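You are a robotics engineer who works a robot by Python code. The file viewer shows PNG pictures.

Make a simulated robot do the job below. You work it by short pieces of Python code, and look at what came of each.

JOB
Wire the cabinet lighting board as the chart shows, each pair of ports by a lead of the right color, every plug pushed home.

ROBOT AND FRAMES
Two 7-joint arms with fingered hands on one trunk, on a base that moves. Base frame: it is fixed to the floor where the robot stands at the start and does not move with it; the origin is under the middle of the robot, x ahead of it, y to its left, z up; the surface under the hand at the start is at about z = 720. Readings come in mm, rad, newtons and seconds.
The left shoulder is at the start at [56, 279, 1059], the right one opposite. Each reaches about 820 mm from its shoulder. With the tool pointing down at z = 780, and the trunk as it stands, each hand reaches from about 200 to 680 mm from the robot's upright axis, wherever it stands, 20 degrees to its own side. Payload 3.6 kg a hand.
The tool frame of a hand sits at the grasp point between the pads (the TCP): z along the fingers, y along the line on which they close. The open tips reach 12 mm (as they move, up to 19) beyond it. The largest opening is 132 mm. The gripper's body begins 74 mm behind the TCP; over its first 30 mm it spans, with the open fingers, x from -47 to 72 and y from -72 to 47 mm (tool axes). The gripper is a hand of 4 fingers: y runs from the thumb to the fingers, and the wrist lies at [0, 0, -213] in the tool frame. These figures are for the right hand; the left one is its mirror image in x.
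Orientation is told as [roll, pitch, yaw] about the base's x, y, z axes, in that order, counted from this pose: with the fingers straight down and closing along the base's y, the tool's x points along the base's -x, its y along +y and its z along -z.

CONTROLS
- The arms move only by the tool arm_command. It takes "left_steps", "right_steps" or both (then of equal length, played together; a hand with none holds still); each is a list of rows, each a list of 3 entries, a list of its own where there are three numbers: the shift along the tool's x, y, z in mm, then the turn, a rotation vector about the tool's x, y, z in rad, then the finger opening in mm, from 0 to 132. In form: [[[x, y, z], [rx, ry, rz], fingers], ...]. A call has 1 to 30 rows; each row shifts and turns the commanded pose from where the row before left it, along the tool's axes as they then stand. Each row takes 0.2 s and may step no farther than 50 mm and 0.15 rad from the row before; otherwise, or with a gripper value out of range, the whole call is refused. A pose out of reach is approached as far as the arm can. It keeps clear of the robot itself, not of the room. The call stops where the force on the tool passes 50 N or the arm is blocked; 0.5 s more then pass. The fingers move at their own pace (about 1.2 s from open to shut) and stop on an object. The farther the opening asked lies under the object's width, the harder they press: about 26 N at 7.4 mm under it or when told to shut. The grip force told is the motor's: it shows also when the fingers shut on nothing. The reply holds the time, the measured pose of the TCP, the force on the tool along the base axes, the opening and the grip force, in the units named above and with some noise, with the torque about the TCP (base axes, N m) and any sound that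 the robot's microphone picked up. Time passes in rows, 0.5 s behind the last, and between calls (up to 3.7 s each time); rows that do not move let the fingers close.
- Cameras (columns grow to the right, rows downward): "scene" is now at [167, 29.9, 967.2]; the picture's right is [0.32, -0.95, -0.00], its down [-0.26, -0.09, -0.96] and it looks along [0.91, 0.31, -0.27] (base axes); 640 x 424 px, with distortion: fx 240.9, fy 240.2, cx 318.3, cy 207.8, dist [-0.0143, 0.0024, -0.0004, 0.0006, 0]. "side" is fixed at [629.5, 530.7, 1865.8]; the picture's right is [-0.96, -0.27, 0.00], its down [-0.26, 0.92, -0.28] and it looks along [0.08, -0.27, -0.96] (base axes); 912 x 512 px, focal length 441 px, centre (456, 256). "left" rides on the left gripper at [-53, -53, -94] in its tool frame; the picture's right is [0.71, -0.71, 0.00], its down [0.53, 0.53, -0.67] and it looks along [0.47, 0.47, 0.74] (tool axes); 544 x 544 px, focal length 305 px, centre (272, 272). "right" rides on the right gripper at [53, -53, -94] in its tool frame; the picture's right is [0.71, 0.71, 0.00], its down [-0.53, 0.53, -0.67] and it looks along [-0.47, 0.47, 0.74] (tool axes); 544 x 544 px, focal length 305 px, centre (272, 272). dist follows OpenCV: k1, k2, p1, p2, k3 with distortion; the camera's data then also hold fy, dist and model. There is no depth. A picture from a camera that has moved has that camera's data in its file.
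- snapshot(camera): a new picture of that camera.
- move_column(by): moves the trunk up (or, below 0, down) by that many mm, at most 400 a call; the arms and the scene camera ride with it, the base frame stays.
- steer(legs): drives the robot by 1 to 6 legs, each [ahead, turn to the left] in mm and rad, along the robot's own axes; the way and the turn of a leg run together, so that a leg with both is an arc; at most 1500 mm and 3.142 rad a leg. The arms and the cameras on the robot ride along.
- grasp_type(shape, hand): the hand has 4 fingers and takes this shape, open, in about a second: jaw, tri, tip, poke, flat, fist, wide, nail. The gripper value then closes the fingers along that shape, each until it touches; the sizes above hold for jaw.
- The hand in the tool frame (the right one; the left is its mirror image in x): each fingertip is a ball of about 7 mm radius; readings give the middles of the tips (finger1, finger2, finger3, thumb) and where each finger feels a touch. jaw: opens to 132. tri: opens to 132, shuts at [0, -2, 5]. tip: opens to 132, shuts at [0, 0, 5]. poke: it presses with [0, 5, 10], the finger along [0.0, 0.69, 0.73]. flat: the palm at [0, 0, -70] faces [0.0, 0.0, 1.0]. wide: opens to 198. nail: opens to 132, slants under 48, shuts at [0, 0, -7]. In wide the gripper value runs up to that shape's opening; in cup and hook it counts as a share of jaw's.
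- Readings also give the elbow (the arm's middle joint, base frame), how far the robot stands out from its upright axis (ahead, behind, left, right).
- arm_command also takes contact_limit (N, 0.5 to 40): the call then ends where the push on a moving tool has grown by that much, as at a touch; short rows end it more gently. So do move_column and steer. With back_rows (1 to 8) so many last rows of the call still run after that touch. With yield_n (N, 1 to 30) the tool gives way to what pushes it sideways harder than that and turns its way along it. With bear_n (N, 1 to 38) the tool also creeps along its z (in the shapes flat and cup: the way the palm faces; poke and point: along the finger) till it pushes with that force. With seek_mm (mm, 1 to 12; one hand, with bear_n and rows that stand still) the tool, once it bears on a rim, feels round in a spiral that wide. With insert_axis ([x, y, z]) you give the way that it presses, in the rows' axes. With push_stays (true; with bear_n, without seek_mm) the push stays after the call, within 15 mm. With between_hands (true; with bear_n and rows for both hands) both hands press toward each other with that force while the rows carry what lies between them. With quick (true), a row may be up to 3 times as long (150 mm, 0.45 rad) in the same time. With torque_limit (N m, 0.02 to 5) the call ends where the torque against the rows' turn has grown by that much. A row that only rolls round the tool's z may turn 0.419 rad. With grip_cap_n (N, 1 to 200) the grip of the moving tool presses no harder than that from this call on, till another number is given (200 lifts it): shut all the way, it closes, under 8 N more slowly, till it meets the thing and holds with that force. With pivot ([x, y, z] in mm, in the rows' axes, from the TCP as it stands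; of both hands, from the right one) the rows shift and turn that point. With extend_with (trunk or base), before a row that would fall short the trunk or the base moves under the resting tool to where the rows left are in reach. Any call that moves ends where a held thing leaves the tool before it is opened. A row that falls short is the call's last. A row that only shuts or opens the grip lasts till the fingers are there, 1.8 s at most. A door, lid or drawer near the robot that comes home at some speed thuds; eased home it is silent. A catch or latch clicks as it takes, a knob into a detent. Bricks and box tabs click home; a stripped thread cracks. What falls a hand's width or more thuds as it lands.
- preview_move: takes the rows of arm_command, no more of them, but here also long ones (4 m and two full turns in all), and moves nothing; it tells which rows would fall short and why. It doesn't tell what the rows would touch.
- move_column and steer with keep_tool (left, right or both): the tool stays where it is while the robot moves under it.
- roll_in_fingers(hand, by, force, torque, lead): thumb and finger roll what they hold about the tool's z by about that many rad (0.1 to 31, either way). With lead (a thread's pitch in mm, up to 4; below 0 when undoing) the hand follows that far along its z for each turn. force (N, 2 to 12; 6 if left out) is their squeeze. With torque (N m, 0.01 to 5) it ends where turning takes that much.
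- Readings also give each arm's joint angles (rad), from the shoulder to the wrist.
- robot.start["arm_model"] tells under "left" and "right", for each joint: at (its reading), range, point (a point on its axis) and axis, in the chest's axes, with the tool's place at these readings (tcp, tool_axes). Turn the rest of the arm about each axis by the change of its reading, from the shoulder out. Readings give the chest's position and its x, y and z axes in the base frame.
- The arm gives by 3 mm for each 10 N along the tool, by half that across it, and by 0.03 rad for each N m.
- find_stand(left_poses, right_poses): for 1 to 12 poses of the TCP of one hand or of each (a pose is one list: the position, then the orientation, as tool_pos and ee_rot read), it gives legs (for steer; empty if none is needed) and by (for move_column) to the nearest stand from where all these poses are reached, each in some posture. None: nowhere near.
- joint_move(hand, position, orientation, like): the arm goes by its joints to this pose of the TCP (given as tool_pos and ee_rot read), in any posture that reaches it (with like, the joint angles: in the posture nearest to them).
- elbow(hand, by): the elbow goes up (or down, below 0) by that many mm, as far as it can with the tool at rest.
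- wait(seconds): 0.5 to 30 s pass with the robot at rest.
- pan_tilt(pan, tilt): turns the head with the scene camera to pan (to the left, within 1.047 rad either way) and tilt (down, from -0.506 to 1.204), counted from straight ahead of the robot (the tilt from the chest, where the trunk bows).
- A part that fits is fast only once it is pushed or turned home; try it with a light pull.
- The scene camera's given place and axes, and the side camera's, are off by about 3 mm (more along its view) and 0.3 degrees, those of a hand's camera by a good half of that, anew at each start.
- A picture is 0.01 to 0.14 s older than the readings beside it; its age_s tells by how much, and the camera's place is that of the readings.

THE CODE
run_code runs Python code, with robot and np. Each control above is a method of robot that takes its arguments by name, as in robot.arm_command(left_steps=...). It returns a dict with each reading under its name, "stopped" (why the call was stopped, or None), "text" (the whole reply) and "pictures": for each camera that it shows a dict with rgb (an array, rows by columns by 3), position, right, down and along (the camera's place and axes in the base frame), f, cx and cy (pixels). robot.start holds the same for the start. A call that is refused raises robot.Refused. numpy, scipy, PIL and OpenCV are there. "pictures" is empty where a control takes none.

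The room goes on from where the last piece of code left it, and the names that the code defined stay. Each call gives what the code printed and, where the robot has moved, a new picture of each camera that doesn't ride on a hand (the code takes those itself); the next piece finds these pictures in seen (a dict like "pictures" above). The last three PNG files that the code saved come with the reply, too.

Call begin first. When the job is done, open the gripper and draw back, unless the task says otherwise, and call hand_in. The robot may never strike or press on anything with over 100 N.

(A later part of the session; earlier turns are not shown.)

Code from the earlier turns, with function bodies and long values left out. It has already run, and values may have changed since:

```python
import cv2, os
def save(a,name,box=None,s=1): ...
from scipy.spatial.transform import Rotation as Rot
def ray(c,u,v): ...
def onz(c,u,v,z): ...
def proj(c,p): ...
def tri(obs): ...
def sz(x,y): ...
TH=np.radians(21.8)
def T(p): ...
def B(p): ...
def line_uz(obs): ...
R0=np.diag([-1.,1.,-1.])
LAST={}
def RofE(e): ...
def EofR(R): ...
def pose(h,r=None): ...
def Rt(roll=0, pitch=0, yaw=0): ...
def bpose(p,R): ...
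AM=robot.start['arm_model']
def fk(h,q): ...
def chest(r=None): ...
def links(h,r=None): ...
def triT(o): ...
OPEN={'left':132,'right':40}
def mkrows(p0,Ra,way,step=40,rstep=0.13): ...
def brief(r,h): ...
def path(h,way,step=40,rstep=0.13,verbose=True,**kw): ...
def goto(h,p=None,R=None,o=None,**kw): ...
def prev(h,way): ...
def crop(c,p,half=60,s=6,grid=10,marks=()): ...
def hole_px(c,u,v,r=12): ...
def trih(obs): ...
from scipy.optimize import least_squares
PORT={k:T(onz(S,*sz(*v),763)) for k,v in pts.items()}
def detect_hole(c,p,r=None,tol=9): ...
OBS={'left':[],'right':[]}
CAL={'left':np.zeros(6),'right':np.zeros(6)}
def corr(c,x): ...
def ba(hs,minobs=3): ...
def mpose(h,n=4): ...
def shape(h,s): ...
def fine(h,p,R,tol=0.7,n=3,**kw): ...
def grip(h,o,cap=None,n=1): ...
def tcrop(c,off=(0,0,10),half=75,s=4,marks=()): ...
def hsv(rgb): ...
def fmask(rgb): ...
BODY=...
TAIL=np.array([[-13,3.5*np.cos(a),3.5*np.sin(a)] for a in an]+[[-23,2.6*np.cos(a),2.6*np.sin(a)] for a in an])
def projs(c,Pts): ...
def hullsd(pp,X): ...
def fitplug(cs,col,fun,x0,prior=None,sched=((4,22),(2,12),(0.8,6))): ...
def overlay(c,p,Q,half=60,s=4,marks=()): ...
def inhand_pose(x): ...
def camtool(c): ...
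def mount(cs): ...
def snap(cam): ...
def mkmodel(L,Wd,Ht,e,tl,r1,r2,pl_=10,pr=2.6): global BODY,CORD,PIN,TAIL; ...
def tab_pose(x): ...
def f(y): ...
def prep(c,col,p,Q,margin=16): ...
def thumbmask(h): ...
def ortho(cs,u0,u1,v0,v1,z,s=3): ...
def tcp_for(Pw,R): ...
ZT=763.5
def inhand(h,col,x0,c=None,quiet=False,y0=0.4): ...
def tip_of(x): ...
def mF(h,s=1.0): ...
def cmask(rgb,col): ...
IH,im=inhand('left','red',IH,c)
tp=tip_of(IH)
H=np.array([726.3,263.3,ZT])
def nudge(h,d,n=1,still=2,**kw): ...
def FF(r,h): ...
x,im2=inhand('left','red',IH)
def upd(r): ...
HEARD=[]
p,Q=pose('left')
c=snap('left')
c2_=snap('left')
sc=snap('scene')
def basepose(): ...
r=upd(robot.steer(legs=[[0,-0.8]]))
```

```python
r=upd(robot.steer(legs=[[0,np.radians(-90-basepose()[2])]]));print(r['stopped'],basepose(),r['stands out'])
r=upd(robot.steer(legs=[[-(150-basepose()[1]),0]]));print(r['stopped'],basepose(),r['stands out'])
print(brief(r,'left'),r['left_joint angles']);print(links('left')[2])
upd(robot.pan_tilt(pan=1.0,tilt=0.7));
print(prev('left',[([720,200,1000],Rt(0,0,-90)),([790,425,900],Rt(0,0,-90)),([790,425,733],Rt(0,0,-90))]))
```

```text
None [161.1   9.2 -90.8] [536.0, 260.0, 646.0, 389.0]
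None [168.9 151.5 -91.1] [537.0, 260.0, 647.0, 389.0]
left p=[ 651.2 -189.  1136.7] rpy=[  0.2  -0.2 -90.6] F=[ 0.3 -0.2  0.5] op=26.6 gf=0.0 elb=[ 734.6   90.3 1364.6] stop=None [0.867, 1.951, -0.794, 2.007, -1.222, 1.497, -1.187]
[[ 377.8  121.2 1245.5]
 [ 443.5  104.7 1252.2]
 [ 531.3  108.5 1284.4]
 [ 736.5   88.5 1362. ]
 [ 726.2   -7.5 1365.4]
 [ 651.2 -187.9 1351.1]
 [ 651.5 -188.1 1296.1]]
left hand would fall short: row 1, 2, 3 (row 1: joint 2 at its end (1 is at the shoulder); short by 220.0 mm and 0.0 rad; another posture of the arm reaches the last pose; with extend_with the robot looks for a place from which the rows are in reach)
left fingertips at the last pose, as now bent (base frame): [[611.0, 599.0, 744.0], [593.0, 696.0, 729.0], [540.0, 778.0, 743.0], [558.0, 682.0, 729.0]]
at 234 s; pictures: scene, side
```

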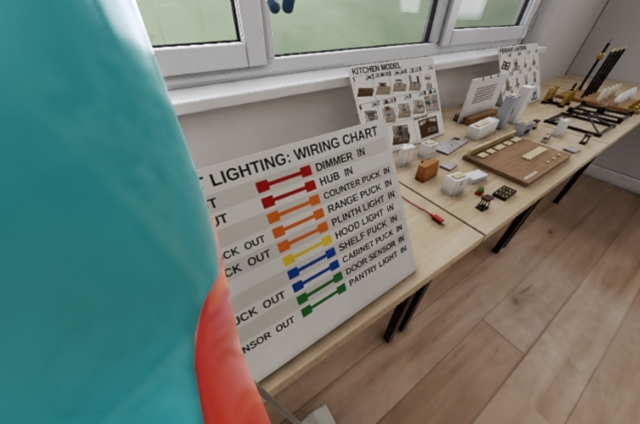

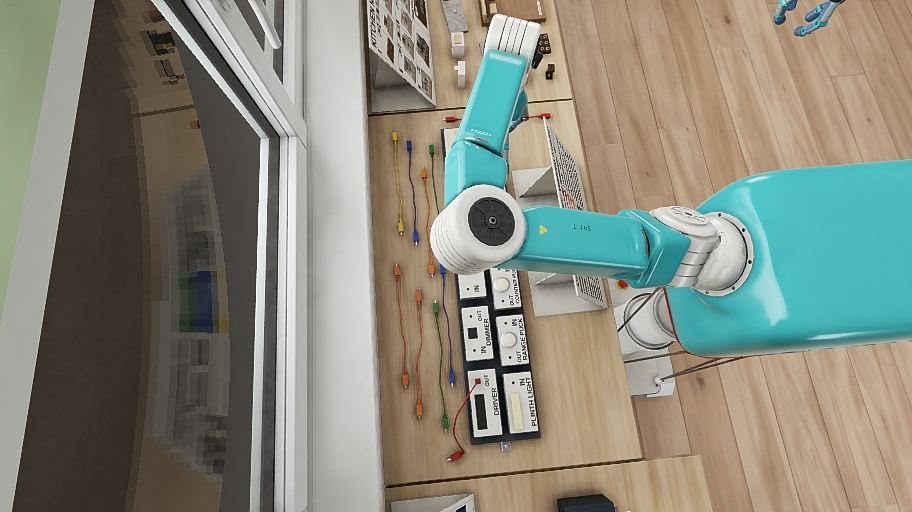

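```python
def rod(a,t):
    K=np.array([[0,-a[2],a[1]],[a[2],0,-a[0]],[-a[1],a[0],0]]);return np.eye(3)+np.sin(t)*K+(1-np.cos(t))*K@K
AMn={h:dict(pt=np.array(m['point']),ax=np.array(m['axis'])/np.linalg.norm(m['axis'],axis=1)[:,None],at=np.array(m['at']),tcp=np.array(m['tcp']),R=np.array(m['tool_axes']).T,rng=np.array(m['range'])) for h,m in AM.items()}
def fk(h,q):
    m=AMn[h];Rm=np.eye(3);t=np.zeros(3);P_=np.zeros((7,3));A_=np.zeros((7,3))
    for i in range(7):
        p=m['pt'][i];a=m['ax'][i];P_[i]=Rm@p+t;A_[i]=Rm@a
        Ri=rod(a,q[i]-m['at'][i]);t=Rm@(p-Ri@p)+t;Rm=Rm@Ri
    return Rm@m['tcp']+t,Rm@m['R'],P_,A_
def ik(h,p,R,q0,ch,iters=60,mg=0.05):
    c,Rc=ch;p=Rc.T@(np.array(p,float)-c);R=Rc.T@R;q=np.array(q0,float);rg=AMn[h]['rng']
    for it in range(iters):
        pp,RR,P_,A_=fk(h,q);E=R@RR.T
        w=Rot.from_matrix(E).as_rotvec();e=np.concatenate([p-pp,w*200])
        if np.linalg.norm(e)<1: return q,P_@Rc.T+c
        J=np.vstack([np.cross(A_,pp-P_).T,A_.T*200])
        dq=J.T@np.linalg.solve(J@J.T+100*np.eye(6),e)
        lim=((q<=rg[:,0]+mg+1e-6)&(dq<0))|((q>=rg[:,1]-mg-1e-6)&(dq>0))
        if lim.any():
            J[:,lim]=0;dq=J.T@np.linalg.solve(J@J.T+100*np.eye(6),e)
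        q=np.clip(q+dq*min(1,0.4/max(1e-9,np.abs(dq).max())),rg[:,0]+mg,rg[:,1]-mg)
    return None,None
def chart_d(p):
    a=np.array([365,720.]);b=np.array([517,984.]);x=np.array([p[0],p[2]]);t=np.clip((x-a)@(b-a)/((b-a)@(b-a)),0,1)
    return np.hypot(np.linalg.norm(x-a-t*(b-a)),max(0,p[1]-122,-304-p[1]))
def sill_d(p):
    return min(np.hypot(max(0,926-p[0]),max(0,p[2]-946,912-p[2])),np.hypot(max(0,958-p[0]),max(0,p[2]-946)),1010-p[0])
def clear(P_,tcp):
    out=[1e9,1e9]
    for a,b,r in((P_[1],P_[3],58),(P_[3],P_[3],72),(P_[3],P_[5],45),(P_[5],P_[5],52),(P_[5],tcp+(P_[5]-tcp)*.42,45)):
        for t in np.linspace(0,1,9):
            x=a+t*(b-a);out[0]=min(out[0],chart_d(x)-r);out[1]=min(out[1],sill_d(x)-r)
    return np.array(out)
def chest_at(u,v,hd,z): return np.array([u,v,z])+Rot.from_euler('z',hd,degrees=True).apply([5,0,0]),Rot.from_euler('z',hd,degrees=True).as_matrix()
rng_=np.random.default_rng(0)
def sols(h,p,R,ch,n=14):
    rg=AMn[h]['rng'];out=[]
    for i in range(n):
        q0=rng_.uniform(rg[:,0],rg[:,1]);q,P_=ik(h,p,R,q0,ch)
        if q is not None: out.append((np.round(q,2).tolist(),P_[3].round(),clear(P_,np.array(p,float)).round()))
    return out
for p in ([790,425,733],[725,190,780],[640,70,780],[640,-76,780],[850,-130,733]):
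    print(p)
    for s_ in sorted(sols('left',p,Rt(0,0,-90),chest()),key=lambda s:-s[1][2])[:6]: print('  ',*s_)
```

```text
[790, 425, 733]
   [-0.79, 0.25, 1.3, 1.08, -2.29, 1.3, 2.95] [ 526.  352. 1040.] [144.  84.]
   [-0.51, 0.24, 1.82, 1.09, -2.73, 1.49, 2.7] [537. 291. 995.] [91. 84.]
   [-0.21, 0.47, 2.52, 1.07, -0.25, -1.53, -0.87] [600. 210. 987.] [47. 84.]
[725, 190, 780]
   [2.18, 2.19, 2.44, 1.83, 2.81, 0.15, 0.08] [ 740.  180. 1282.] [167. 154.]
   [-0.86, 1.7, -0.81, 1.95, -0.33, -0.2, -2.95] [ 754.  174. 1281.] [167. 154.]
   [-1.04, 1.63, -0.56, 1.94, 0.04, -0.19, 2.91] [ 750.  197. 1281.] [167. 154.]
   [2.28, 2.16, 2.32, 1.82, -0.46, -0.16, -2.9] [ 742.  171. 1281.] [167. 155.]
   [-1.1, 0.52, 0.48, 1.93, -2.2, 1.14, -2.12] [ 572.  395. 1129.] [167. 154.]
   [-1.06, 0.45, 0.54, 1.94, -2.24, 1.21, -2.18] [ 556.  393. 1111.] [162. 154.]
[640, 70, 780]
   [0.14, 1.69, -1.55, 2.21, 0.29, -0.53, 2.95] [ 758.  100. 1255.] [ 71. 180.]
   [0.05, 1.69, -1.45, 2.21, -2.81, 0.54, -0.24] [ 759.  107. 1255.] [ 72. 179.]
   [2.6, 2.23, 2.35, 2.07, 0.49, -0.57, 2.56] [ 743.  154. 1250.] [ 71. 195.]
   [-0.36, 1.65, -0.96, 2.2, 0.47, -0.58, 2.71] [ 759.  140. 1248.] [ 71. 179.]
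   [-0.76, 1.48, -0.45, 2.18, -2.49, 0.71, -0.77] [ 750.  200. 1227.] [ 71. 188.]
   [-0.81, 1.42, -0.35, 2.18, -2.46, 0.75, -0.85] [ 745.  218. 1219.] [ 71. 193.]
[640, -76, 780]
   [1.24, 1.41, -2.47, 1.99, 0.71, -0.37, 2.95] [ 720.  -42. 1269.] [ 71. 218.]
   [1.18, 1.45, -2.38, 1.99, -2.37, 0.41, -0.28] [ 725.  -31. 1266.] [ 71. 213.]
   [1.19, 1.44, -2.39, 1.99, 0.76, -0.4, 2.87] [ 725.  -32. 1266.] [ 71. 213.]
   [1.12, 1.48, -2.29, 2.0, -2.33, 0.44, -0.35] [ 730.  -20. 1263.] [ 71. 208.]
   [1.09, 1.48, -2.26, 2.0, 0.82, -0.45, 2.77] [ 732.  -17. 1261.] [ 71. 206.]
   [0.04, 1.49, -0.92, 2.0, -2.13, 0.83, -0.85] [ 754.   92. 1199.] [ 71. 184.]
[850, -130, 733]
   [0.3, 1.3, -1.11, 0.95, -1.27, 0.76, -2.03] [ 734.   42. 1148.] [167.  24.]
   [0.17, 1.24, -0.81, 0.95, -1.47, 0.87, -2.0] [ 731.   59. 1130.] [158.  24.]
   [0.12, 1.2, -0.67, 0.95, -1.57, 0.92, -2.0] [ 728.   67. 1120.] [153.  25.]
   [0.06, 1.14, -0.47, 0.94, 1.43, -1.0, 1.14] [ 722.   76. 1105.] [143.  24.]
   [0.81, 0.5, 2.17, 0.95, -1.05, -1.19, 0.01] [ 588. -101. 1066.] [36. 24.]
   [0.64, 0.43, 1.8, 0.95, -0.71, -1.35, 0.15] [ 580.  -69. 1030.] [ 6. 24.]
at 234 s; pictures: none, as the robot has not moved
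```

```python
def status(h='left'):
    p,R,P_=links(h);return f"q={np.round(LAST[h+'_joint angles'],2).tolist()} clear={clear(P_,p)}"
def okprev(h,way):
    t=prev(h,[(w[0],w[1]) for w in way]);ok=t.startswith('every row')
    if not ok: print('PREVIEW',t.split('\n')[0])
    return ok
def spath(h,way,**kw):
    if not okprev(h,way): raise RuntimeError('preview')
    r=path(h,way,**kw)
    if r['stopped']: raise RuntimeError('stopped: '+r['stopped'])
    return r
shape('left','jaw')
r=spath('left',[([700,-150,1050],Rt(0,0,-90)),([700,-150,900],Rt(0,0,-90))]);print(status())
SV=[]
for p,yaw in [([690,-230,860],-90),([690,-300,860],-135),([680,-330,850],-90),([680,-280,850],-45),([680,-200,850],-45),([690,-200,850],-135),([690,-120,850],-135),([690,-120,850],-90),([690,-120,850],-45),([690,-40,850],-45),([690,-40,850],-90),([690,-40,850],-135),([690,20,850],-135),([700,20,850],-90),([700,20,850],-45)]:
    if not okprev('left',[(p,Rt(0,0,yaw))]): continue
    r=goto('left',p,Rt(0,0,yaw),verbose=False)
    upd(robot.wait(seconds=0.5));SV.append(snap('left'))
    print(p,yaw,status(),T(LAST['left_elbow']))
    if clear(links('left')[2],pose('left')[0]).min()<20: break
```

```text
left p=[ 698.1 -149.8  899.8] rpy=[  0.1   0.2 -90.3] F=[ 0.8 -0.5 -0.4] op=131.0 gf=0.0 elb=[ 748.7   67.2 1299.5] stop=None
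q=[0.5, 1.78, -1.14, 1.94, -1.6, 0.88, -1.2] clear=[135.5 186.8]
[690, -230, 860] -90 q=[0.63, 1.49, -1.15, 1.64, -1.62, 1.0, -1.24] clear=[128.1 191.2] [ 742.6   11.5 1230.1]
[690, -300, 860] -135 q=[0.76, 1.29, -1.14, 1.33, -1.61, 1.13, -2.14] clear=[129.1 190. ] [ 713.1  -39.3 1199.6]
[680, -330, 850] -90 q=[0.81, 1.18, -1.14, 1.2, -1.63, 1.16, -1.4] clear=[119.3 201.5] [ 696.5  -64.  1178.6]
[680, -280, 850] -45 q=[0.69, 1.33, -1.12, 1.44, -1.65, 1.09, -0.51] clear=[120.9 198.3] [ 722.5  -21.2 1201.4]
[680, -200, 850] -45 q=[0.55, 1.51, -1.15, 1.74, -1.71, 0.96, -0.36] clear=[113.3 193.3] [ 745.3   23.1 1234.3]
[690, -200, 850] -135 q=[0.56, 1.52, -1.16, 1.7, -1.67, 0.94, -1.99] clear=[128.6 190.4] [ 745.2   24.  1238.2]
[690, -120, 850] -135 q=[0.4, 1.7, -1.2, 1.94, -1.77, 0.76, -1.88] clear=[127.2 184.4] [ 755.2   64.3 1276.6]
[690, -120, 850] -90 q=[0.36, 1.7, -1.15, 1.94, -1.77, 0.78, -1.09] clear=[128.3 184.1] [ 754.5   69.8 1274.4]
[690, -120, 850] -45 q=[0.35, 1.69, -1.15, 1.93, -1.76, 0.76, -0.32] clear=[129.6 183.2] [ 755.    66.8 1276.8]
[690, -40, 850] -45 q=[0.19, 1.84, -1.21, 2.11, -1.96, 0.56, -0.16] clear=[127.  185.3] [ 752.2   94.3 1313.1]
[690, -40, 850] -90 q=[0.2, 1.83, -1.22, 2.11, -1.96, 0.56, -0.94] clear=[128.3 185. ] [ 754.5   93.7 1312.3]
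[690, -40, 850] -135 q=[0.21, 1.84, -1.24, 2.11, -1.95, 0.56, -1.73] clear=[128.1 185.2] [ 751.8   93.3 1314.5]
[690, 20, 850] -135 q=[0.08, 1.92, -1.3, 2.2, -2.23, 0.41, -1.52] clear=[128.  189.6] [ 749.4  105.  1334.2]
[700, 20, 850] -90 q=[0.06, 1.92, -1.28, 2.17, -2.17, 0.39, -0.79] clear=[137.  181.9] [ 750.4  106.8 1334.2]
[700, 20, 850] -45 q=[0.04, 1.92, -1.26, 2.16, -2.16, 0.4, -0.02] clear=[138.3 180.5] [ 748.7  106.3 1334.3]
at 269 s; pictures: scene, side
```

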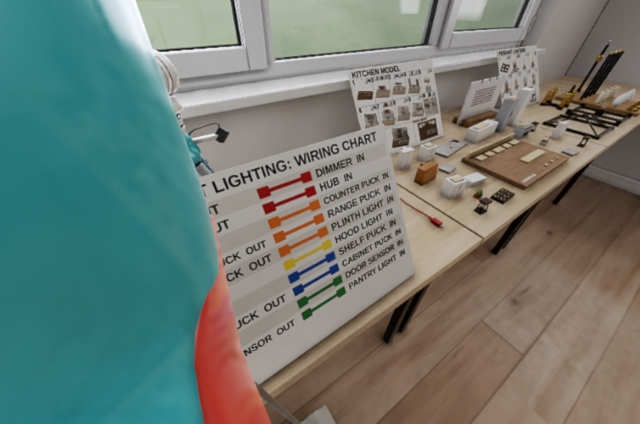

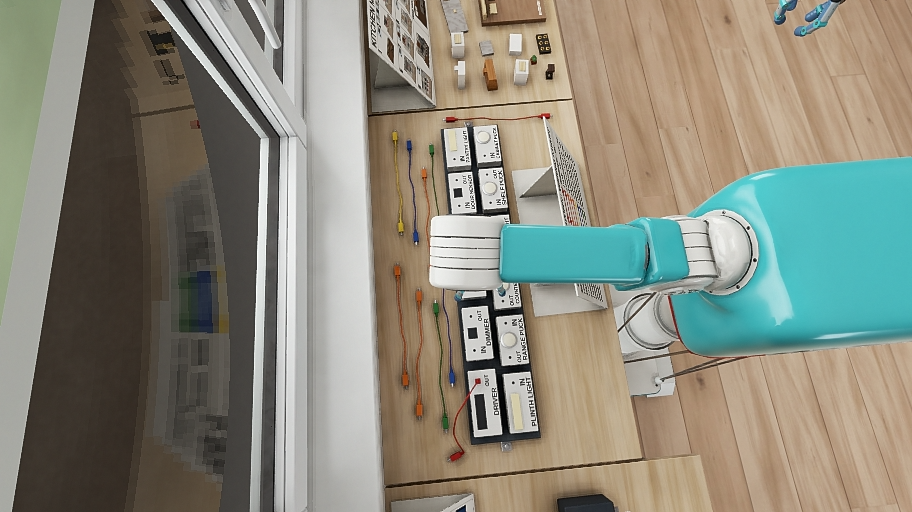

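```python
for k,p in PORT.items():
    ob=[(c,*d) for c in SV for d in [detect_hole(c,p,tol=16)] if d]
    if not ob: print(k,'none');continue
    Q=np.array([onz(c,u,v,ZT) for c,u,v in ob])
    print(k,len(ob),np.median(Q,0)[:2],Q.std(0)[:2],'was',p[:2], tri(ob)[0] if len(ob)>2 else '')
def mosaic(cs,u0,u1,v0,v1,z,s=2):
    uu,vv=np.meshgrid(np.arange(u1,u0,-1/s),np.arange(v1,v0,-1/s),indexing='ij')
    Pts=np.stack([uu.ravel(),vv.ravel(),np.full(uu.size,z)],1)
    best=np.full(uu.shape,1e9);out=np.zeros(uu.shape+(3,),np.uint8)
    for c in cs:
        q=projs(c,Pts).astype(np.float32)-.5;X=q[:,0].reshape(uu.shape);Y=q[:,1].reshape(uu.shape)
        im=cv2.remap(c['rgb'],X,Y,cv2.INTER_LINEAR)
        ok=(((X>120)&(X<420)&(Y<310))|((Y<58)&(X>2)&(X<541)))&(Y>1)&(((Pts-c['position'])@c['along']).reshape(uu.shape)>20)
        d=np.hypot(uu-c['position'][0],vv-c['position'][1]);m=ok&(d<best)
        out[m]=im[m];best[m]=d[m]
    a=out
    for g in range(int(u0//20+1)*20,int(u1),20):
        Y=int((u1-g)*s);cv2.line(a,(0,Y),(10,Y),(255,0,0),1);cv2.putText(a,str(g),(12,Y+4),0,.4,(255,0,0),1)
    for g in range(int(v0//20+1)*20,int(v1),20):
        X=int((v1-g)*s);cv2.line(a,(X,0),(X,10),(255,0,0),1);cv2.putText(a,str(g),(X-14,22),0,.4,(255,0,0),1)
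    return a
save(mosaic(SV,570,790,-450,240,ZT,2.5),'a.png')
```

```text
driver out 1 [724.4 266.2] [0. 0.] was [726.  263.2] 
dimmer in 4 [724.6 192.4] [0.7 2.1] was [725.1 189.9] [724.2 188.5 766. ]
dimmer out 7 [723.7 107.8] [0.7 1.4] was [723.8 105.4] [723.4 106.9 764.1]
hub in 10 [722.9  37.7] [0.8 1.8] was [723.   35.1] [722.6  36.2 764.7]
A 11 [722.3 -12.5] [0.7 1.7] was [722.5 -14.7] [721.8 -13.9 765. ]
B 10 [722.1 -50.1] [1.  1.7] was [722.1 -51.7] [721.3 -50.8 764.6]
C 10 [721.4 -87.5] [1.1 1.6] was [721.7 -88.6] [720.6 -88.1 765.1]
D 8 [ 721.  -124.3] [1.  1.4] was [ 721.4 -125.4] [ 720.1 -125.   765.3]
door in 7 [ 720.  -193.5] [0.9 1.1] was [ 720.8 -194.2] [ 719.1 -193.5  765. ]
door out 5 [ 718.9 -268.8] [0.4 0.7] was [ 719.6 -270.3] [ 718.5 -269.1  764.7]
pantry in 4 [ 718.3 -333.1] [0.4 0.7] was [ 719.2 -334.2] [ 718.1 -333.1  763.9]
plinth in 3 [640.1 282.6] [0.5 2.4] was [640.8 276.2] [641.4 269.7 768.5]
range out 4 [639.6 220.1] [0.3 1.8] was [640.1 216. ] [639.9 216.8 764.9]
range in 6 [638.6 134.4] [ 0.5 19.3] was [639.2 131.2] [636.5 141.9 754.2]
counter out 8 [637.9  77.9] [0.4 2.1] was [638.8  74.6] [638.2  75.9 765.2]
counter in 10 [636.9  -7.3] [0.7 1.8] was [637.8  -8.8] [636.8  -7.9 764.5]
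hood in 9 [636.3 -67.3] [0.7 1.6] was [637.3 -68.6] [636.1 -67.9 764.6]
shelf in 6 [ 634.4 -193.2] [0.8 1. ] was [ 635.5 -194.2] [ 634.4 -193.4  764.7]
shelf out 4 [ 633.2 -277.1] [0.6 0.7] was [ 634.2 -277.7] [ 633.2 -277.   764.3]
cab in 3 [ 632.2 -335.3] [0.7 0.8] was [ 634.1 -335.8] [ 632.4 -335.1  763.2]
at 269 s; pictures: a.png
```

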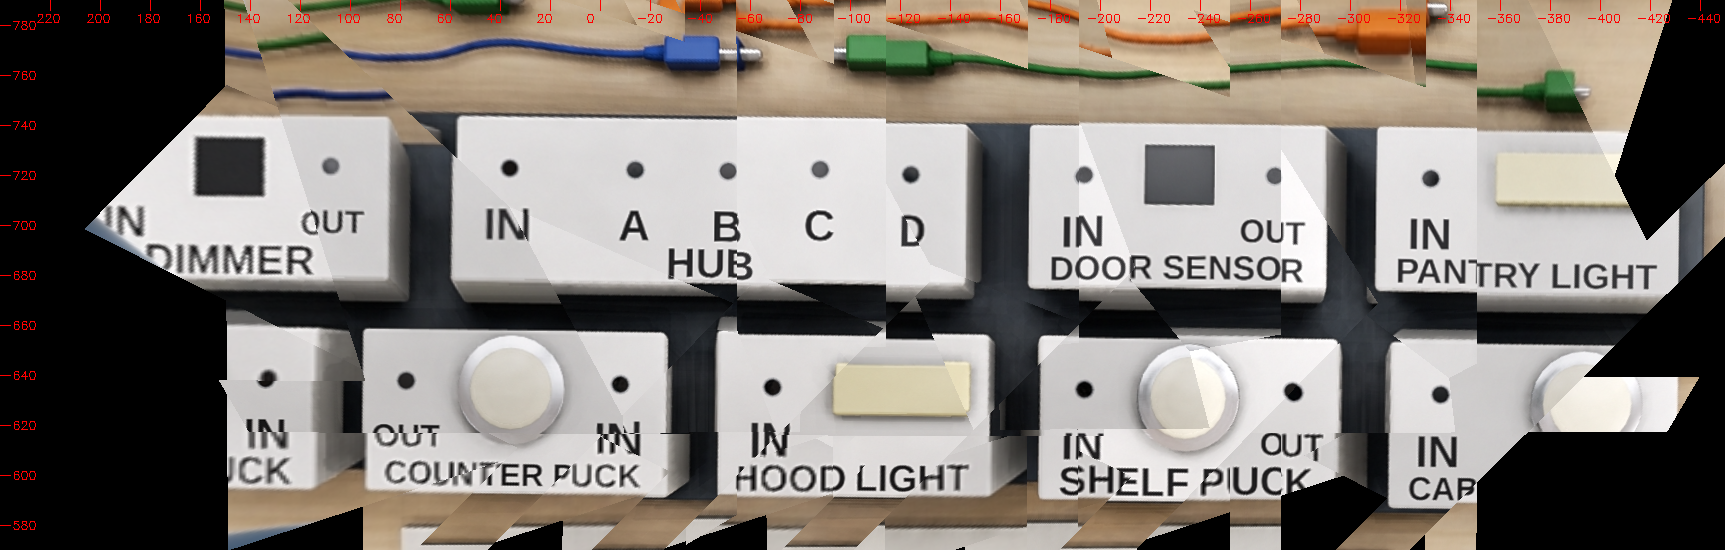

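```python
shape('left','tip');goto('left',o=26,verbose=False)
spath('left',[([700,10,790],Rt(0,0,-90))]);fine('left',[700,10,783],Rt(0,0,-90))
r=goto('left',[700,10,768],Rt(0,0,-90),step=1,contact_limit=2.5)
r=nudge('left',[0,0,-1],1,3);zs=[]
for i in range(5):
    r=upd(robot.wait(seconds=.5));p,Q=pose('left')
    for t in r.get('left_touch',[]):
        if t: zs.append((p+Q@np.array(t))[2])
    print(p,r.get('left_touch'),FF(r,'left'))
print(np.mean(zs) if zs else None)
for p,R in [([700,10,840],Rt(0,0,-90)),([690,-40,850],Rt(20,0,-90)),([690,-40,850],Rt(-20,0,-90)),([690,-100,850],Rt(0,20,-45)),([690,-100,850],Rt(0,-20,-45)),([680,-60,815],Rt(0,0,-20))]:
    if not okprev('left',[(p,R)]): continue
    goto('left',p,R,verbose=False);upd(robot.wait(seconds=0.5));SV.append(snap('left'));print(status())
```

```text
left p=[699.4   8.7 789.4] rpy=[ -0.3   0.1 -90.1] F=[ 0.2 -0.1  0. ] op=26.5 gf=0.0 elb=[ 759.1   96.6 1272.5] stop=None
left p=[700.    9.7 773.7] rpy=[ -0.2   0.3 -90.2] F=[ 0.6 -0.1  3.3] op=26.6 gf=0.1 elb=[ 758.7   99.3 1259.2] stop=stopped in row 9 (left hand): the force on the tool changed by as much as was asked; the commanded pose now lies on the row's line, as far along as the tool got
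[700.4   9.7 773.8] [None, [-1.4, 18.4, 13.3], None, [-3.4, -21.4, 12.7]] [-0.1  0.3  2.7]
[699.8   9.7 774.1] [None, [-1.4, 18.9, 13.1], None, [-2.4, -21.2, 12.4]] [-0.4  0.2  3. ]
[699.9   9.8 774. ] [None, [-1.9, 19.1, 13.4], None, [-1.7, -20.6, 12.9]] [-0.5  0.   4.3]
[699.9   9.8 773.9] [None, [-2.7, 19.2, 13.5], None, [-2.3, -20.7, 13.0]] [-0.7 -0.4  4.1]
[699.9   9.8 773.9] [None, [-1.7, 20.1, 14.0], None, [-2.2, -21.3, 12.6]] [-0.3 -0.1  4.1]
760.8409346312314
q=[0.1, 1.87, -1.29, 2.13, -2.11, 0.42, -0.85] clear=[138.3 181. ]
q=[0.19, 1.71, -1.18, 2.26, -2.47, 1.06, -0.46] clear=[ 70.5 181.1]
q=[0.14, 1.81, -1.21, 1.84, -0.86, 0.54, -2.04] clear=[163.9 142.1]
q=[0.45, 1.62, -1.23, 1.67, -1.22, 0.99, -0.82] clear=[155.1 160.3]
q=[0.25, 1.72, -1.22, 2.2, -2.64, 0.8, 0.45] clear=[ 85.5 181.7]
q=[0.26, 1.7, -1.26, 2.02, -2.02, 0.61, 0.33] clear=[117.3 181.4]
at 296 s; pictures: scene, side
```

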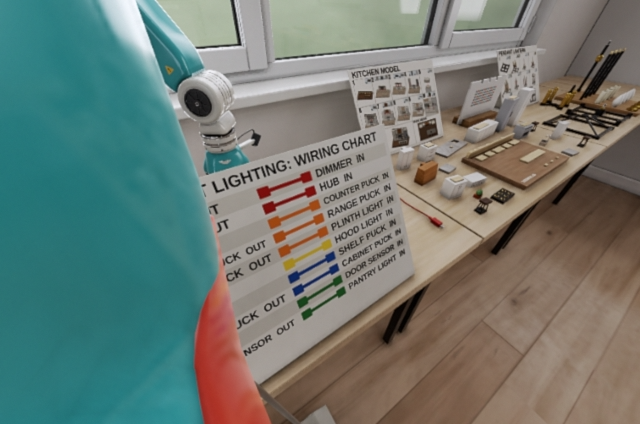

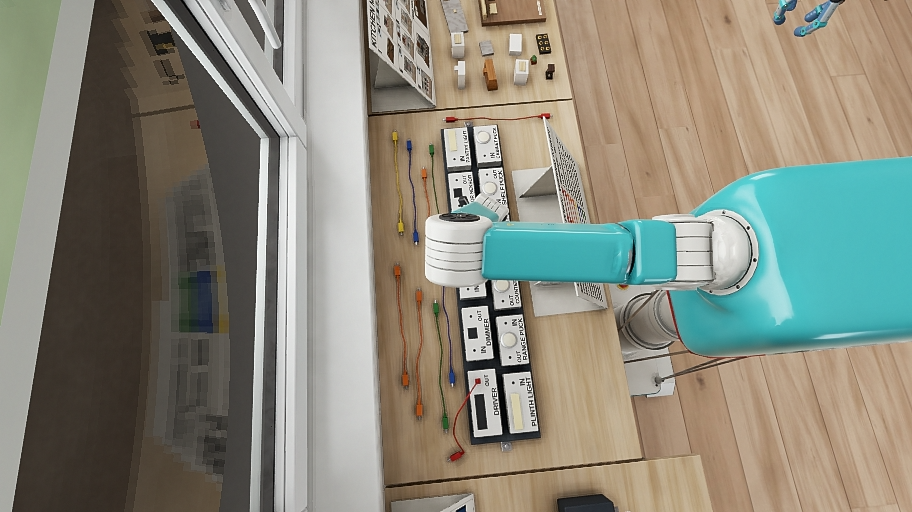

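```python
OLD=list(OBS['left'])
NEW=[]
for c in SV:
    for k,p in PORT.items():
        if k=='driver out': continue
        d=detect_hole(c,p+[0,1,1],tol=12)
        if d and np.linalg.norm(p-c['position'])<330: NEW.append((c['raw'],k,d))
print(len(NEW))
def ba2(obs,freef=False):
    keys=[k for k in PORT if sum(o[1]==k for o in obs)>=3];obs=[o for o in obs if o[1] in keys]
    cams=list({id(o[0]):o[0] for o in obs}.values());ci={id(c):i for i,c in enumerate(cams)}
    def f(x):
        z=x[6];pp=x[10:10+2*len(keys)].reshape(-1,2)
        cc=[corr(c,x[:6]) for c in cams]
        for c in cc: c['f']=304.6*(1+x[7]/100)
        res=[proj(cc[ci[id(c)]],[*pp[keys.index(k)],z+x[8]*(pp[keys.index(k)][0]-680)/100+x[9]*pp[keys.index(k)][1]/100])-d for c,k,d in obs]
        return np.concatenate(res+[x[:6]/np.array([3,3,3,.4,.4,.4])*.7,[x[7]*(0.3 if freef else 100)],x[8:10]*3])
    x0=np.concatenate([np.zeros(6),[763,0,0,0]]+[PORT[k][:2] for k in keys])
    s=least_squares(f,x0,loss='soft_l1');res=f(s.x)[:2*len(obs)]
    print('rms %.2f'%np.median(np.abs(res)),np.round(s.x[:10],2).tolist())
    return s.x[:6],{k:np.array([*s.x[10+2*i:12+2*i],s.x[6]]) for i,k in enumerate(keys)}
c_a,p_a=ba2(NEW);c_b,p_b=ba2(NEW+OLD);c_c,p_c=ba2(NEW+OLD,True)
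print(CAL['left'].round(2).tolist())
for k in p_b: print(k,p_b[k],p_a.get(k))
```

```text
150
rms 0.66 [1.27, -0.36, 2.52, 0.12, -0.23, -0.08, 763.07, 0.0, -0.01, -0.27]
rms 0.65 [1.17, -0.63, 2.84, -0.01, -0.35, -0.21, 763.47, 0.0, -0.04, -0.07]
rms 0.68 [1.14, -0.73, 2.01, -0.06, -0.32, -0.22, 763.43, 0.49, -0.03, -0.08]
[0.72, -0.54, 1.75, -0.21, -0.14, -0.23]
driver out [725.8 263.  763.5] None
dimmer in [724.7 190.1 763.5] None
dimmer out [723.6 106.4 763.5] [723.6 107.5 763.1]
hub in [722.8  36.4 763.5] [722.7  36.9 763.1]
A [722.1 -13.6 763.5] [722.  -13.4 763.1]
B [721.7 -50.7 763.5] [721.5 -50.5 763.1]
C [721.3 -87.7 763.5] [721.  -87.7 763.1]
D [ 720.8 -124.9  763.5] [ 720.6 -124.8  763.1]
door in [ 719.6 -193.4  763.5] [ 719.3 -193.2  763.1]
door out [ 718.6 -268.9  763.5] [ 718.3 -268.7  763.1]
pantry in [ 718.  -332.6  763.5] [ 717.6 -332.6  763.1]
plinth in [641.  276.1 763.5] None
range out [640.2 216.2 763.5] None
range in [639.1 132.3 763.5] [638.6 134.3 763.1]
counter out [638.5  75.9 763.5] [638.1  77.  763.1]
counter in [637.2  -7.7 763.5] [636.7  -7.3 763.1]
hood in [636.4 -67.9 763.5] [635.9 -67.6 763.1]
shelf in [ 634.4 -193.4  763.5] [ 634.2 -193.   763.1]
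shelf out [ 633.3 -277.   763.5] [ 633.1 -276.7  763.1]
cab in [ 632.4 -334.7  763.5] [ 632.1 -334.6  763.1]
at 296 s; pictures: none, as the robot has not moved
```

```python
CAL['left']=c_b;ZV=763.4;ZT=762.5
for k in p_b: PORT[k]=np.array([*p_b[k][:2],ZT])
def backedge(v): return 744.3+0.0133*(v-106)
def gapfront(v): return 659.6+0.0133*(v-76)    # back wall of the front row
def gapback(v): return 680+0.0133*(v-106)      # front wall of the back row
spath('left',[([690,-100,1040],Rt(0,0,-60))])
r=upd(robot.steer(legs=[[-30,0],[0,np.radians(-48-basepose()[2])]]));print(r['stopped'],basepose(),r['stands out'])
print(brief(r,'left'),status());print(links('left')[2][1])
upd(robot.pan_tilt(pan=1.04,tilt=0.6))
for yaw in (-135,-45,0,45,90,135,180):
    print(yaw,prev('left',[([780,400,900],Rt(0,0,yaw)),([790,425,733],Rt(0,0,yaw))]).split('\n')[0])
```

```text
left p=[ 688.9 -100.6 1040.4] rpy=[  0.2   0.  -60.4] F=[-0.5 -0.4  0.1] op=25.0 gf=0.1 elb=[ 710.1  139.5 1417.3] stop=None
None [144.7 158.1 -48.8] [536.0, 261.0, 616.0, 388.0]
left p=[ 700.9  328.5 1040.4] rpy=[  0.1   0.2 -18.1] F=[ 0.9 -0.9 -0.6] op=25.0 gf=0.1 elb=[ 552.6  516.7 1418.1] stop=None q=[0.55, 2.23, -1.05, 2.2, -1.24, 0.94, -0.86] clear=[268.9 246.9]
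[ 377.4  319.7 1252.2]
-135 left hand would fall short: row 1, 2 (row 1: joint 7 at its end (1 is at the shoulder); short by 13.0 mm and 0.157 rad; another posture of the arm reaches the last pose; with extend_with the robot looks for a place from which the rows are in reach)
-45 every row is in reach
0 every row is in reach
45 every row is in reach
90 every row is in reach
135 every row is in reach
180 left hand would fall short: row 1, 2 (row 1: joint 7 at its end (1 is at the shoulder); short by 53.0 mm and 0.855 rad; another posture of the arm reaches the last pose; with extend_with the robot looks for a place from which the rows are in reach)
at 302 s; pictures: scene, side
```

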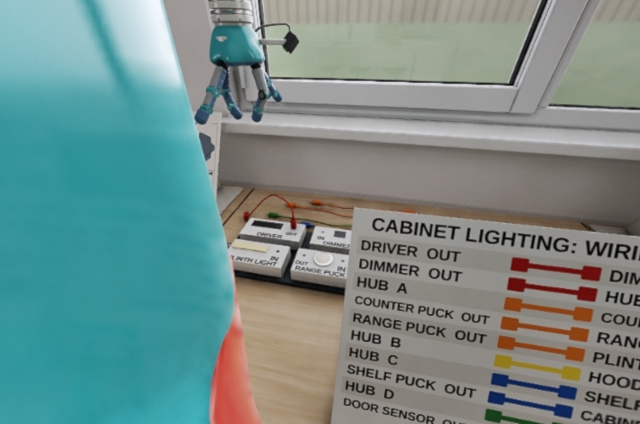

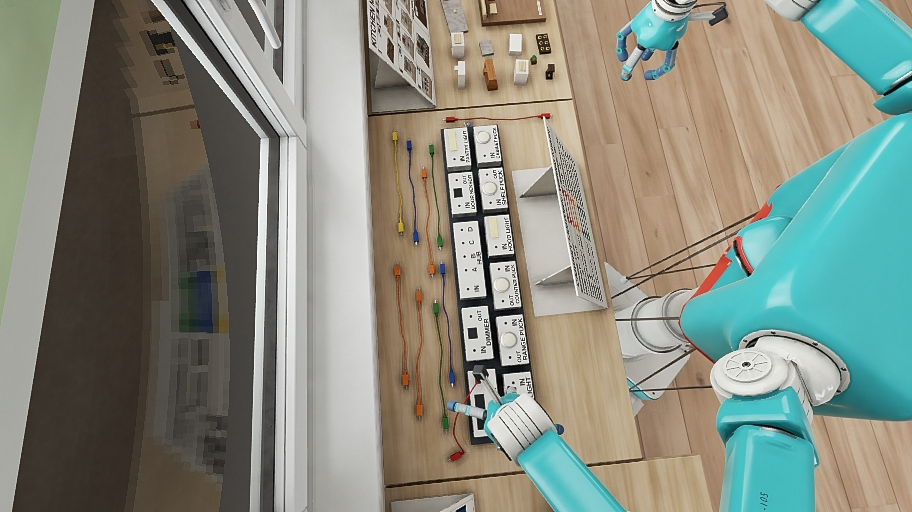

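```python
def full_pose(x):  # centre, yaw (nose heading), pitch (nose down), roll
    return np.array(x[:3]),Rot.from_euler('ZYX',x[3:6],degrees=True).as_matrix()
def ST(u,v,z=727): return T(onz(seen['side'],u,v,z))
print(ST(455.5,457),ST(447,460.5))
def look(p,yaw,h='left',R=None):
    R=Rt(0,0,yaw) if R is None else R
    spath(h,[(p,R)],verbose=False);upd(robot.wait(seconds=.5));return snap(h)
g=ST(455.5,457)
grip('left',44)
ca=look([g[0],g[1]+10,880],30);cb=look([g[0],g[1]+10,880],110)
x,cost=fitplug([ca,cb],'red',full_pose,[g[0],g[1],728,45,0,0],prior=[30,30,10,90,40,20]);print(x,cost)
save(np.hstack([overlay(c,*full_pose(x),half=60,s=4) for c in(ca,cb)]+[cv2.resize(ca['rgb'],(480,480))]),'a.png');print(status())
```

```text
[800.7 426.7 727. ] [821.5 432.1 727. ]
[796.6 429.1 731.2  20.   -4.6  -2.7] 0.09345137314593892
q=[0.36, 1.83, -1.28, 1.57, -1.14, 0.69, 0.88] clear=[304.1  82.8]
at 308 s; pictures: scene, side, a.png
```

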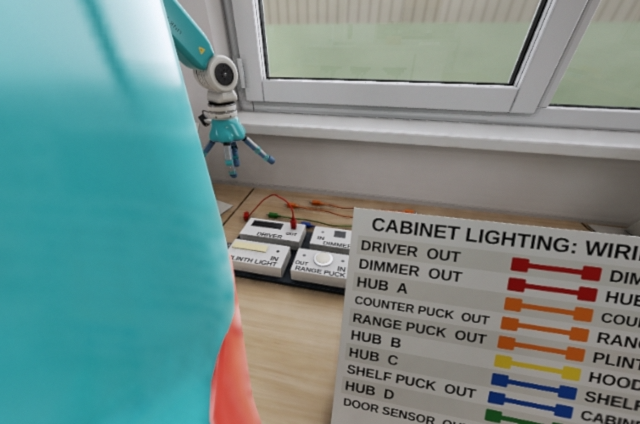

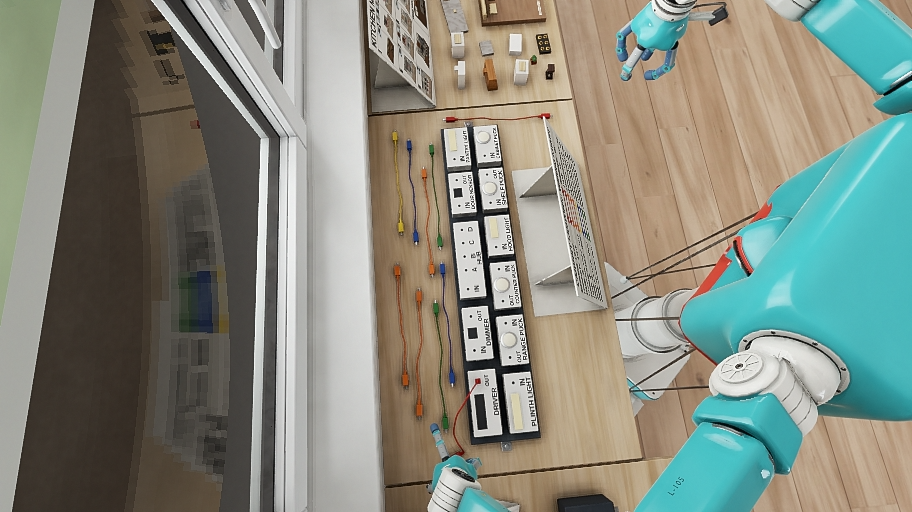

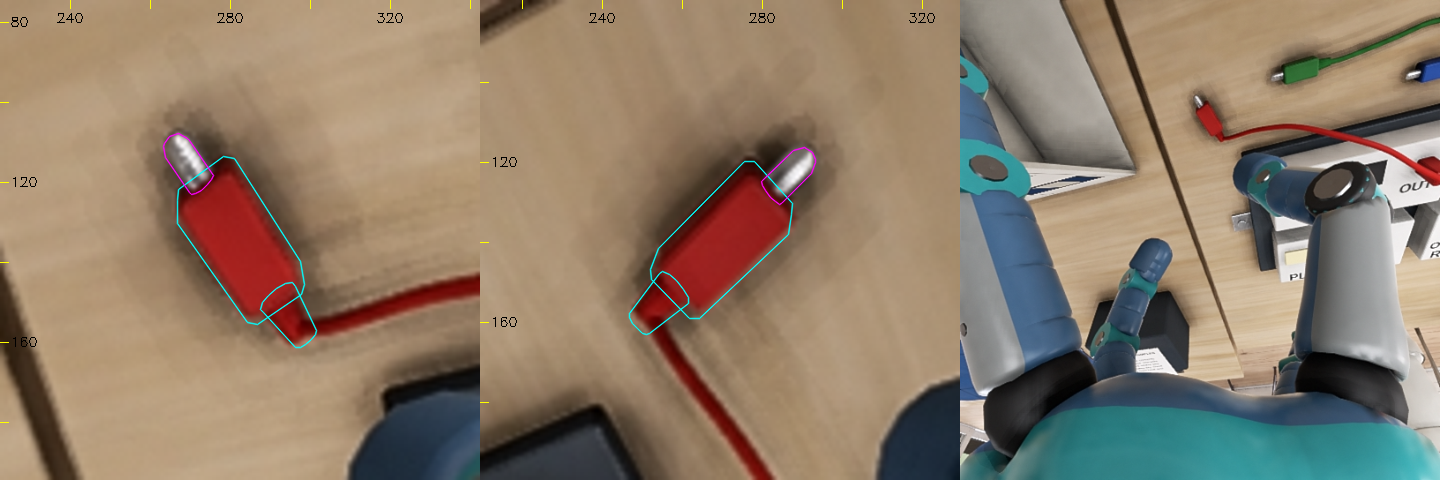

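```python
SEATED={'driver out':'red'}
def boxd(p,lo,hi):
    q=np.array([p[:,0]-0.0133*(p[:,1]-100),p[:,1],p[:,2]]).T
    d=np.maximum(np.array(lo)-q,q-np.array(hi));return np.linalg.norm(np.maximum(d,0),axis=1)+np.minimum(d.max(1),0)
def handpts(op=13):
    y=op/2+6;out={}
    seg=lambda a,b,n=8:np.linspace(a,b,n)
    out['outer']=(np.vstack([seg([s*35,0,-78],[s*x,0,z],12) for s in(1,-1) for x,z in((95,-8),(85,-1))]),8.0)
    out['pinch']=(np.vstack([np.vstack([seg([0,s*35,-78],[0,s*(30+y*.45),-27]),seg([0,s*(30+y*.45),-27],[0,s*y,5])]) for s in(1,-1)]),7.5)
    out['cam']=(np.array([[-60,-60,-104.]]),24.)
    out['body']=(np.array([[0,0,-105.],[0,0,-150.]]),48.)
    return out
def hand_clear(p,R,op=13,skip=()):
    res={}
    for nm,(X,r) in handpts(op).items():
        W=X@R.T+p
        d={'board':np.minimum.reduce([boxd(W,[679.9,-431,700],[744.3,389,ZT]),boxd(W,[595,-432,700],[660,389,ZT]),boxd(W,[586,-452,700],[755,409,733])]).min()-r,
           'table':W[:,2].min()-720-r,'wall':min(sill_d(w) for w in W)-r,'chart':min(chart_d(w) for w in W)-r}
        pl_=[np.hypot(np.hypot(W[:,0]-PORT[k][0],W[:,1]-PORT[k][1]),np.maximum(0,W[:,2]-ZT-35)).min()-r-9 for k in SEATED if k not in skip]
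        d['plugs']=min(pl_) if pl_ else 999
        res[nm]={k:round(float(v),1) for k,v in d.items() if v<25}
    return {k:v for k,v in res.items() if v}
def fitplug(cs,col,fun,x0,prior=None,sched=((4,22),(2,12),(0.8,6)),bleed=0.5):
    x=np.array(x0,float);x00=x.copy()
    for sig,mg in sched:
        p,Q=fun(x);D=[prep(c,col,p,Q,mg) for c in cs]
        def f(x):
            p,Q=fun(x);out=[]
            for c,(X,M) in zip(cs,D):
                if len(X)==0: continue
                sd=np.minimum(hullsd(projs(c,BODY@Q.T+p),X),hullsd(projs(c,TAIL@Q.T+p),X))-bleed
                out.append(1/(1+np.exp(np.clip(sd/sig*1.5,-30,30)))-M)
            if prior is not None: out.append((x-x00)/np.array(prior)*2)
            return np.concatenate(out)
        s=least_squares(f,x,x_scale=1.0,max_nfev=25);x=s.x
    return x,2*s.cost/max(1,sum(M.sum() for X,M in D))
x,cost=fitplug([ca,cb],'red',full_pose,x,prior=[30,30,10,90,40,20]);print(x,cost)
def flat(z): return lambda x:(np.array([x[0],x[1],z]),Rot.from_euler('z',x[2],degrees=True).as_matrix())
x,cost=fitplug([ca,cb],'red',flat(727),[x[0],x[1],x[3]]);print(x,cost)
def Rh(yaw,nd=0,side=0):   # pin along tool -x, heading yaw; nd: nose-down tilt; side: roll about the heading
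    return (Rot.from_euler('ZYX',[yaw,nd,side],degrees=True).as_matrix())@R0
for yaw,nd in((20,0),(20,4),(12,0),(12,4)):
    R=Rh(yaw,nd);print(yaw,nd,hand_clear(tcp_for([x[0],x[1],728],R),R,30))
```

```text
[796.  428.9 731.4  20.6 -16.2  -3.9] 0.1255323259080036
[795.8 428.7  20.1] 0.1596246377565123
20 0 {'outer': {'board': -6.5, 'table': 6.5}, 'pinch': {'table': 1.0}}
20 4 {'outer': {'board': -0.6, 'table': 0.6}, 'pinch': {'table': 1.0}}
12 0 {'outer': {'board': -5.5, 'table': 6.5}, 'pinch': {'table': 1.0}}
12 4 {'outer': {'board': -0.3, 'table': 0.6}, 'pinch': {'table': 1.0}}
at 308 s; pictures: none, as the robot has not moved
```

```python
ims=[]
for c in (ca,cb):
    for bl in (0,0.5):
        xx,cost=fitplug([c],'red',flat(726.5),x,bleed=bl);print(bl,xx,round(cost,3))
    ims.append(overlay(c,*flat(726.5)(xx),half=40,s=5))
    d=dict(c);d['rgb']=(cmask(c['rgb'],'red')[...,None]*np.array([255,255,255])).astype(np.uint8)
    ims.append(overlay(d,*flat(726.5)(xx),half=40,s=5))
    for k in('dimmer in','plinth in','range out'):
        dd=detect_hole(c,PORT[k]+[0,0,1],tol=12)
        if dd: print(k,onz(c,*dd,ZV)-PORT[k])
save(np.hstack(ims),'a.png')
```

```text
0 [795.  429.4  19.9] 0.076
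0.5 [794.9 429.3  20. ] 0.107
0 [796.4 427.8  19.8] 0.085
0.5 [796.3 427.8  20.6] 0.123
dimmer in [0.8 0.9 0.9]
range out [0.9 0.3 0.9]
at 308 s; pictures: a.png
```

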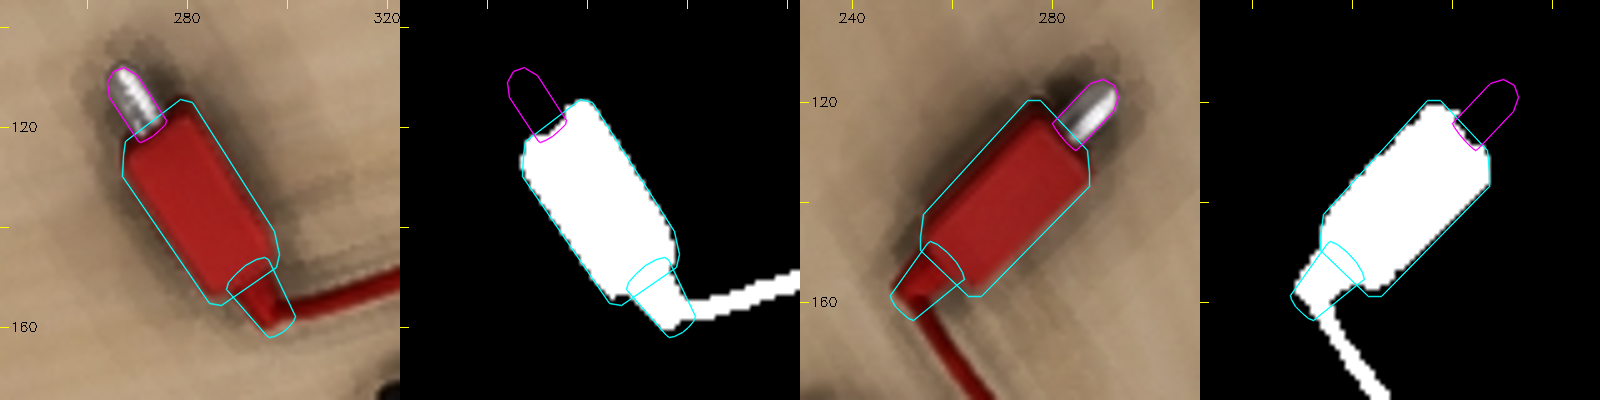

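```python
fitplug.__defaults__=(None,((4,22),(2,12),(0.8,6)),0.0)
def locate(cs,col,g,yaw,pitches=(0,30),rolls=(0,),verbose=True):
    best=None
    for pt in pitches:
        for ro in rolls:
            x,cost=fitplug(cs,col,full_pose,[g[0],g[1],g[2],yaw,pt,ro],prior=[30,30,15,90,60,40])
            if verbose: print('  ',x,'%.3f'%cost)
            if best is None or cost<best[1]: best=(x,cost)
    return best
cc=look([796,429,790],20)
x,cost=locate([ca,cb,cc],'red',[796,429,730],20,pitches=(-15,5,30))
save(np.hstack([overlay(c,*full_pose(x),half=50,s=5) for c in(ca,cb,cc)]),'a.png')
```

```text
[795.9 428.2 726.6  19.8   0.1   1.7] 0.101
   [795.9 428.2 726.6  19.9   0.5   1.8] 0.103
   [795.9 428.2 726.5  20.    0.9   1.9] 0.104
at 312 s; pictures: scene, side, a.png
```

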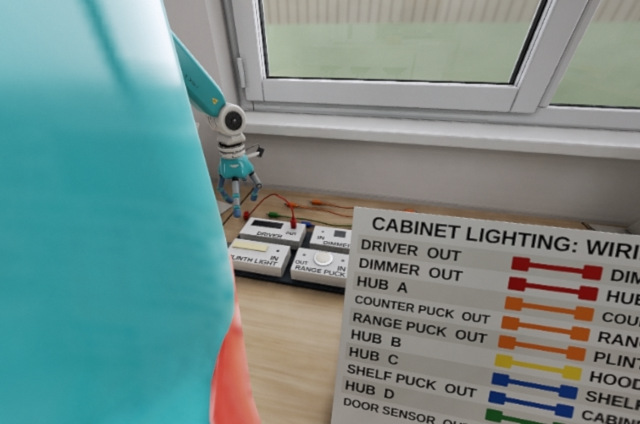

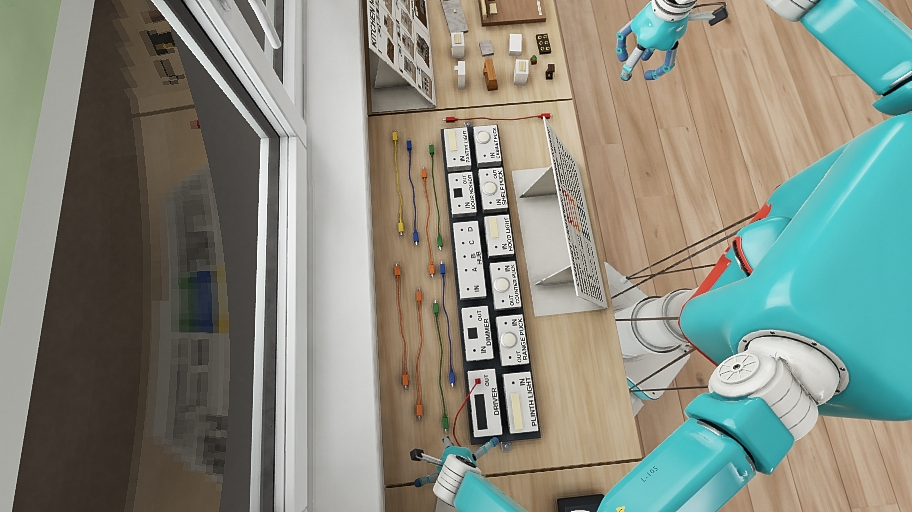

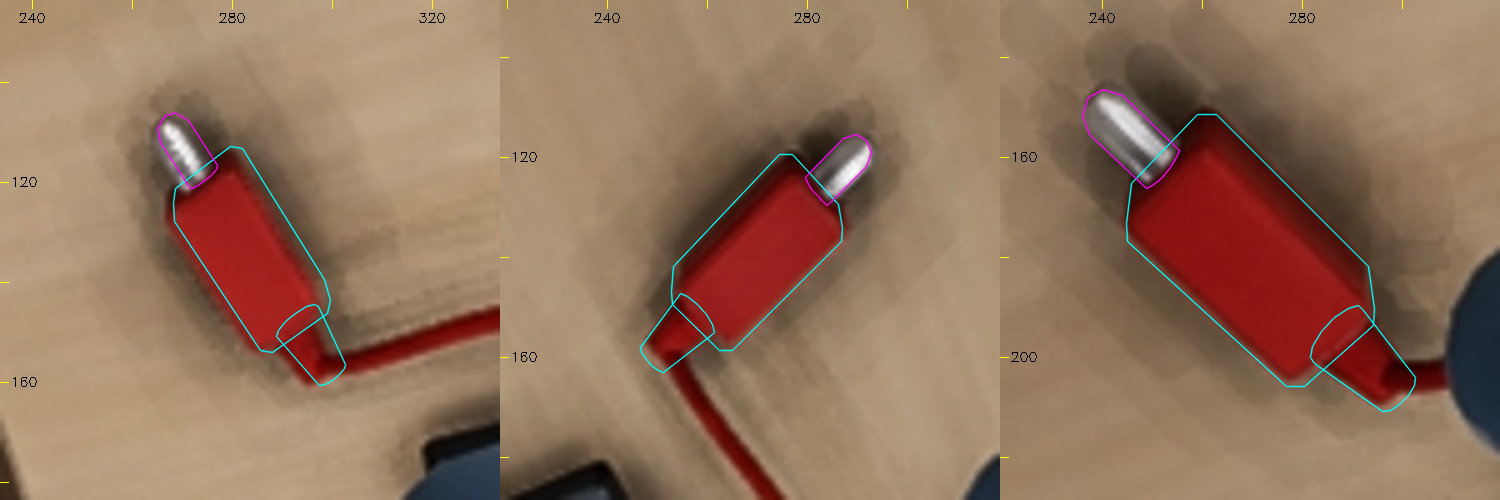

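```python
def descend_grip(h,Pw,R,col,op=28,cap=4,lim=3):
    grip(h,op);p=tcp_for(Pw,R)
    goto(h,p+[0,0,14],R,step=15,verbose=False,contact_limit=5)
    fine(h,p+[0,0,12],R,tol=0.8)
    r=goto(h,p,R,step=2,verbose=False,contact_limit=lim)
    q,Q=mpose(h,2);print('at',q-p,FF(LAST,h),LAST.get(h+'_touch'))
    return q-p
R=Rh(18,3.5)
e=descend_grip('left',[795.9,428.2,728.3],R,'red')
ims=[tcrop(snap('left'),half=60)]
if np.linalg.norm(e)<3:
    r=grip('left',0,cap=4,n=3);print(r['left_opening'],r.get('left_touch'))
    goto('left',[792,420,765],Rh(18,3.5),step=6,contact_limit=4)
    ims.append(tcrop(snap('left'),half=60))
save(np.hstack(ims),'a.png')
```

```text
at [ 0.2 -1.3  1. ] [ 0.1 -0.1  0.3] None
9.1 [None, [-0.1, 7.2, 5.0], None, [-0.6, -6.2, 4.8]]
left p=[791.1 420.5 765.4] rpy=[-0.2  3.6 18. ] F=[-1.1  0.1 -0.5] op=9.1 gf=4.5 elb=[ 636.4  490.1 1206.8] stop=None
at 325 s; pictures: scene, side, a.png
```

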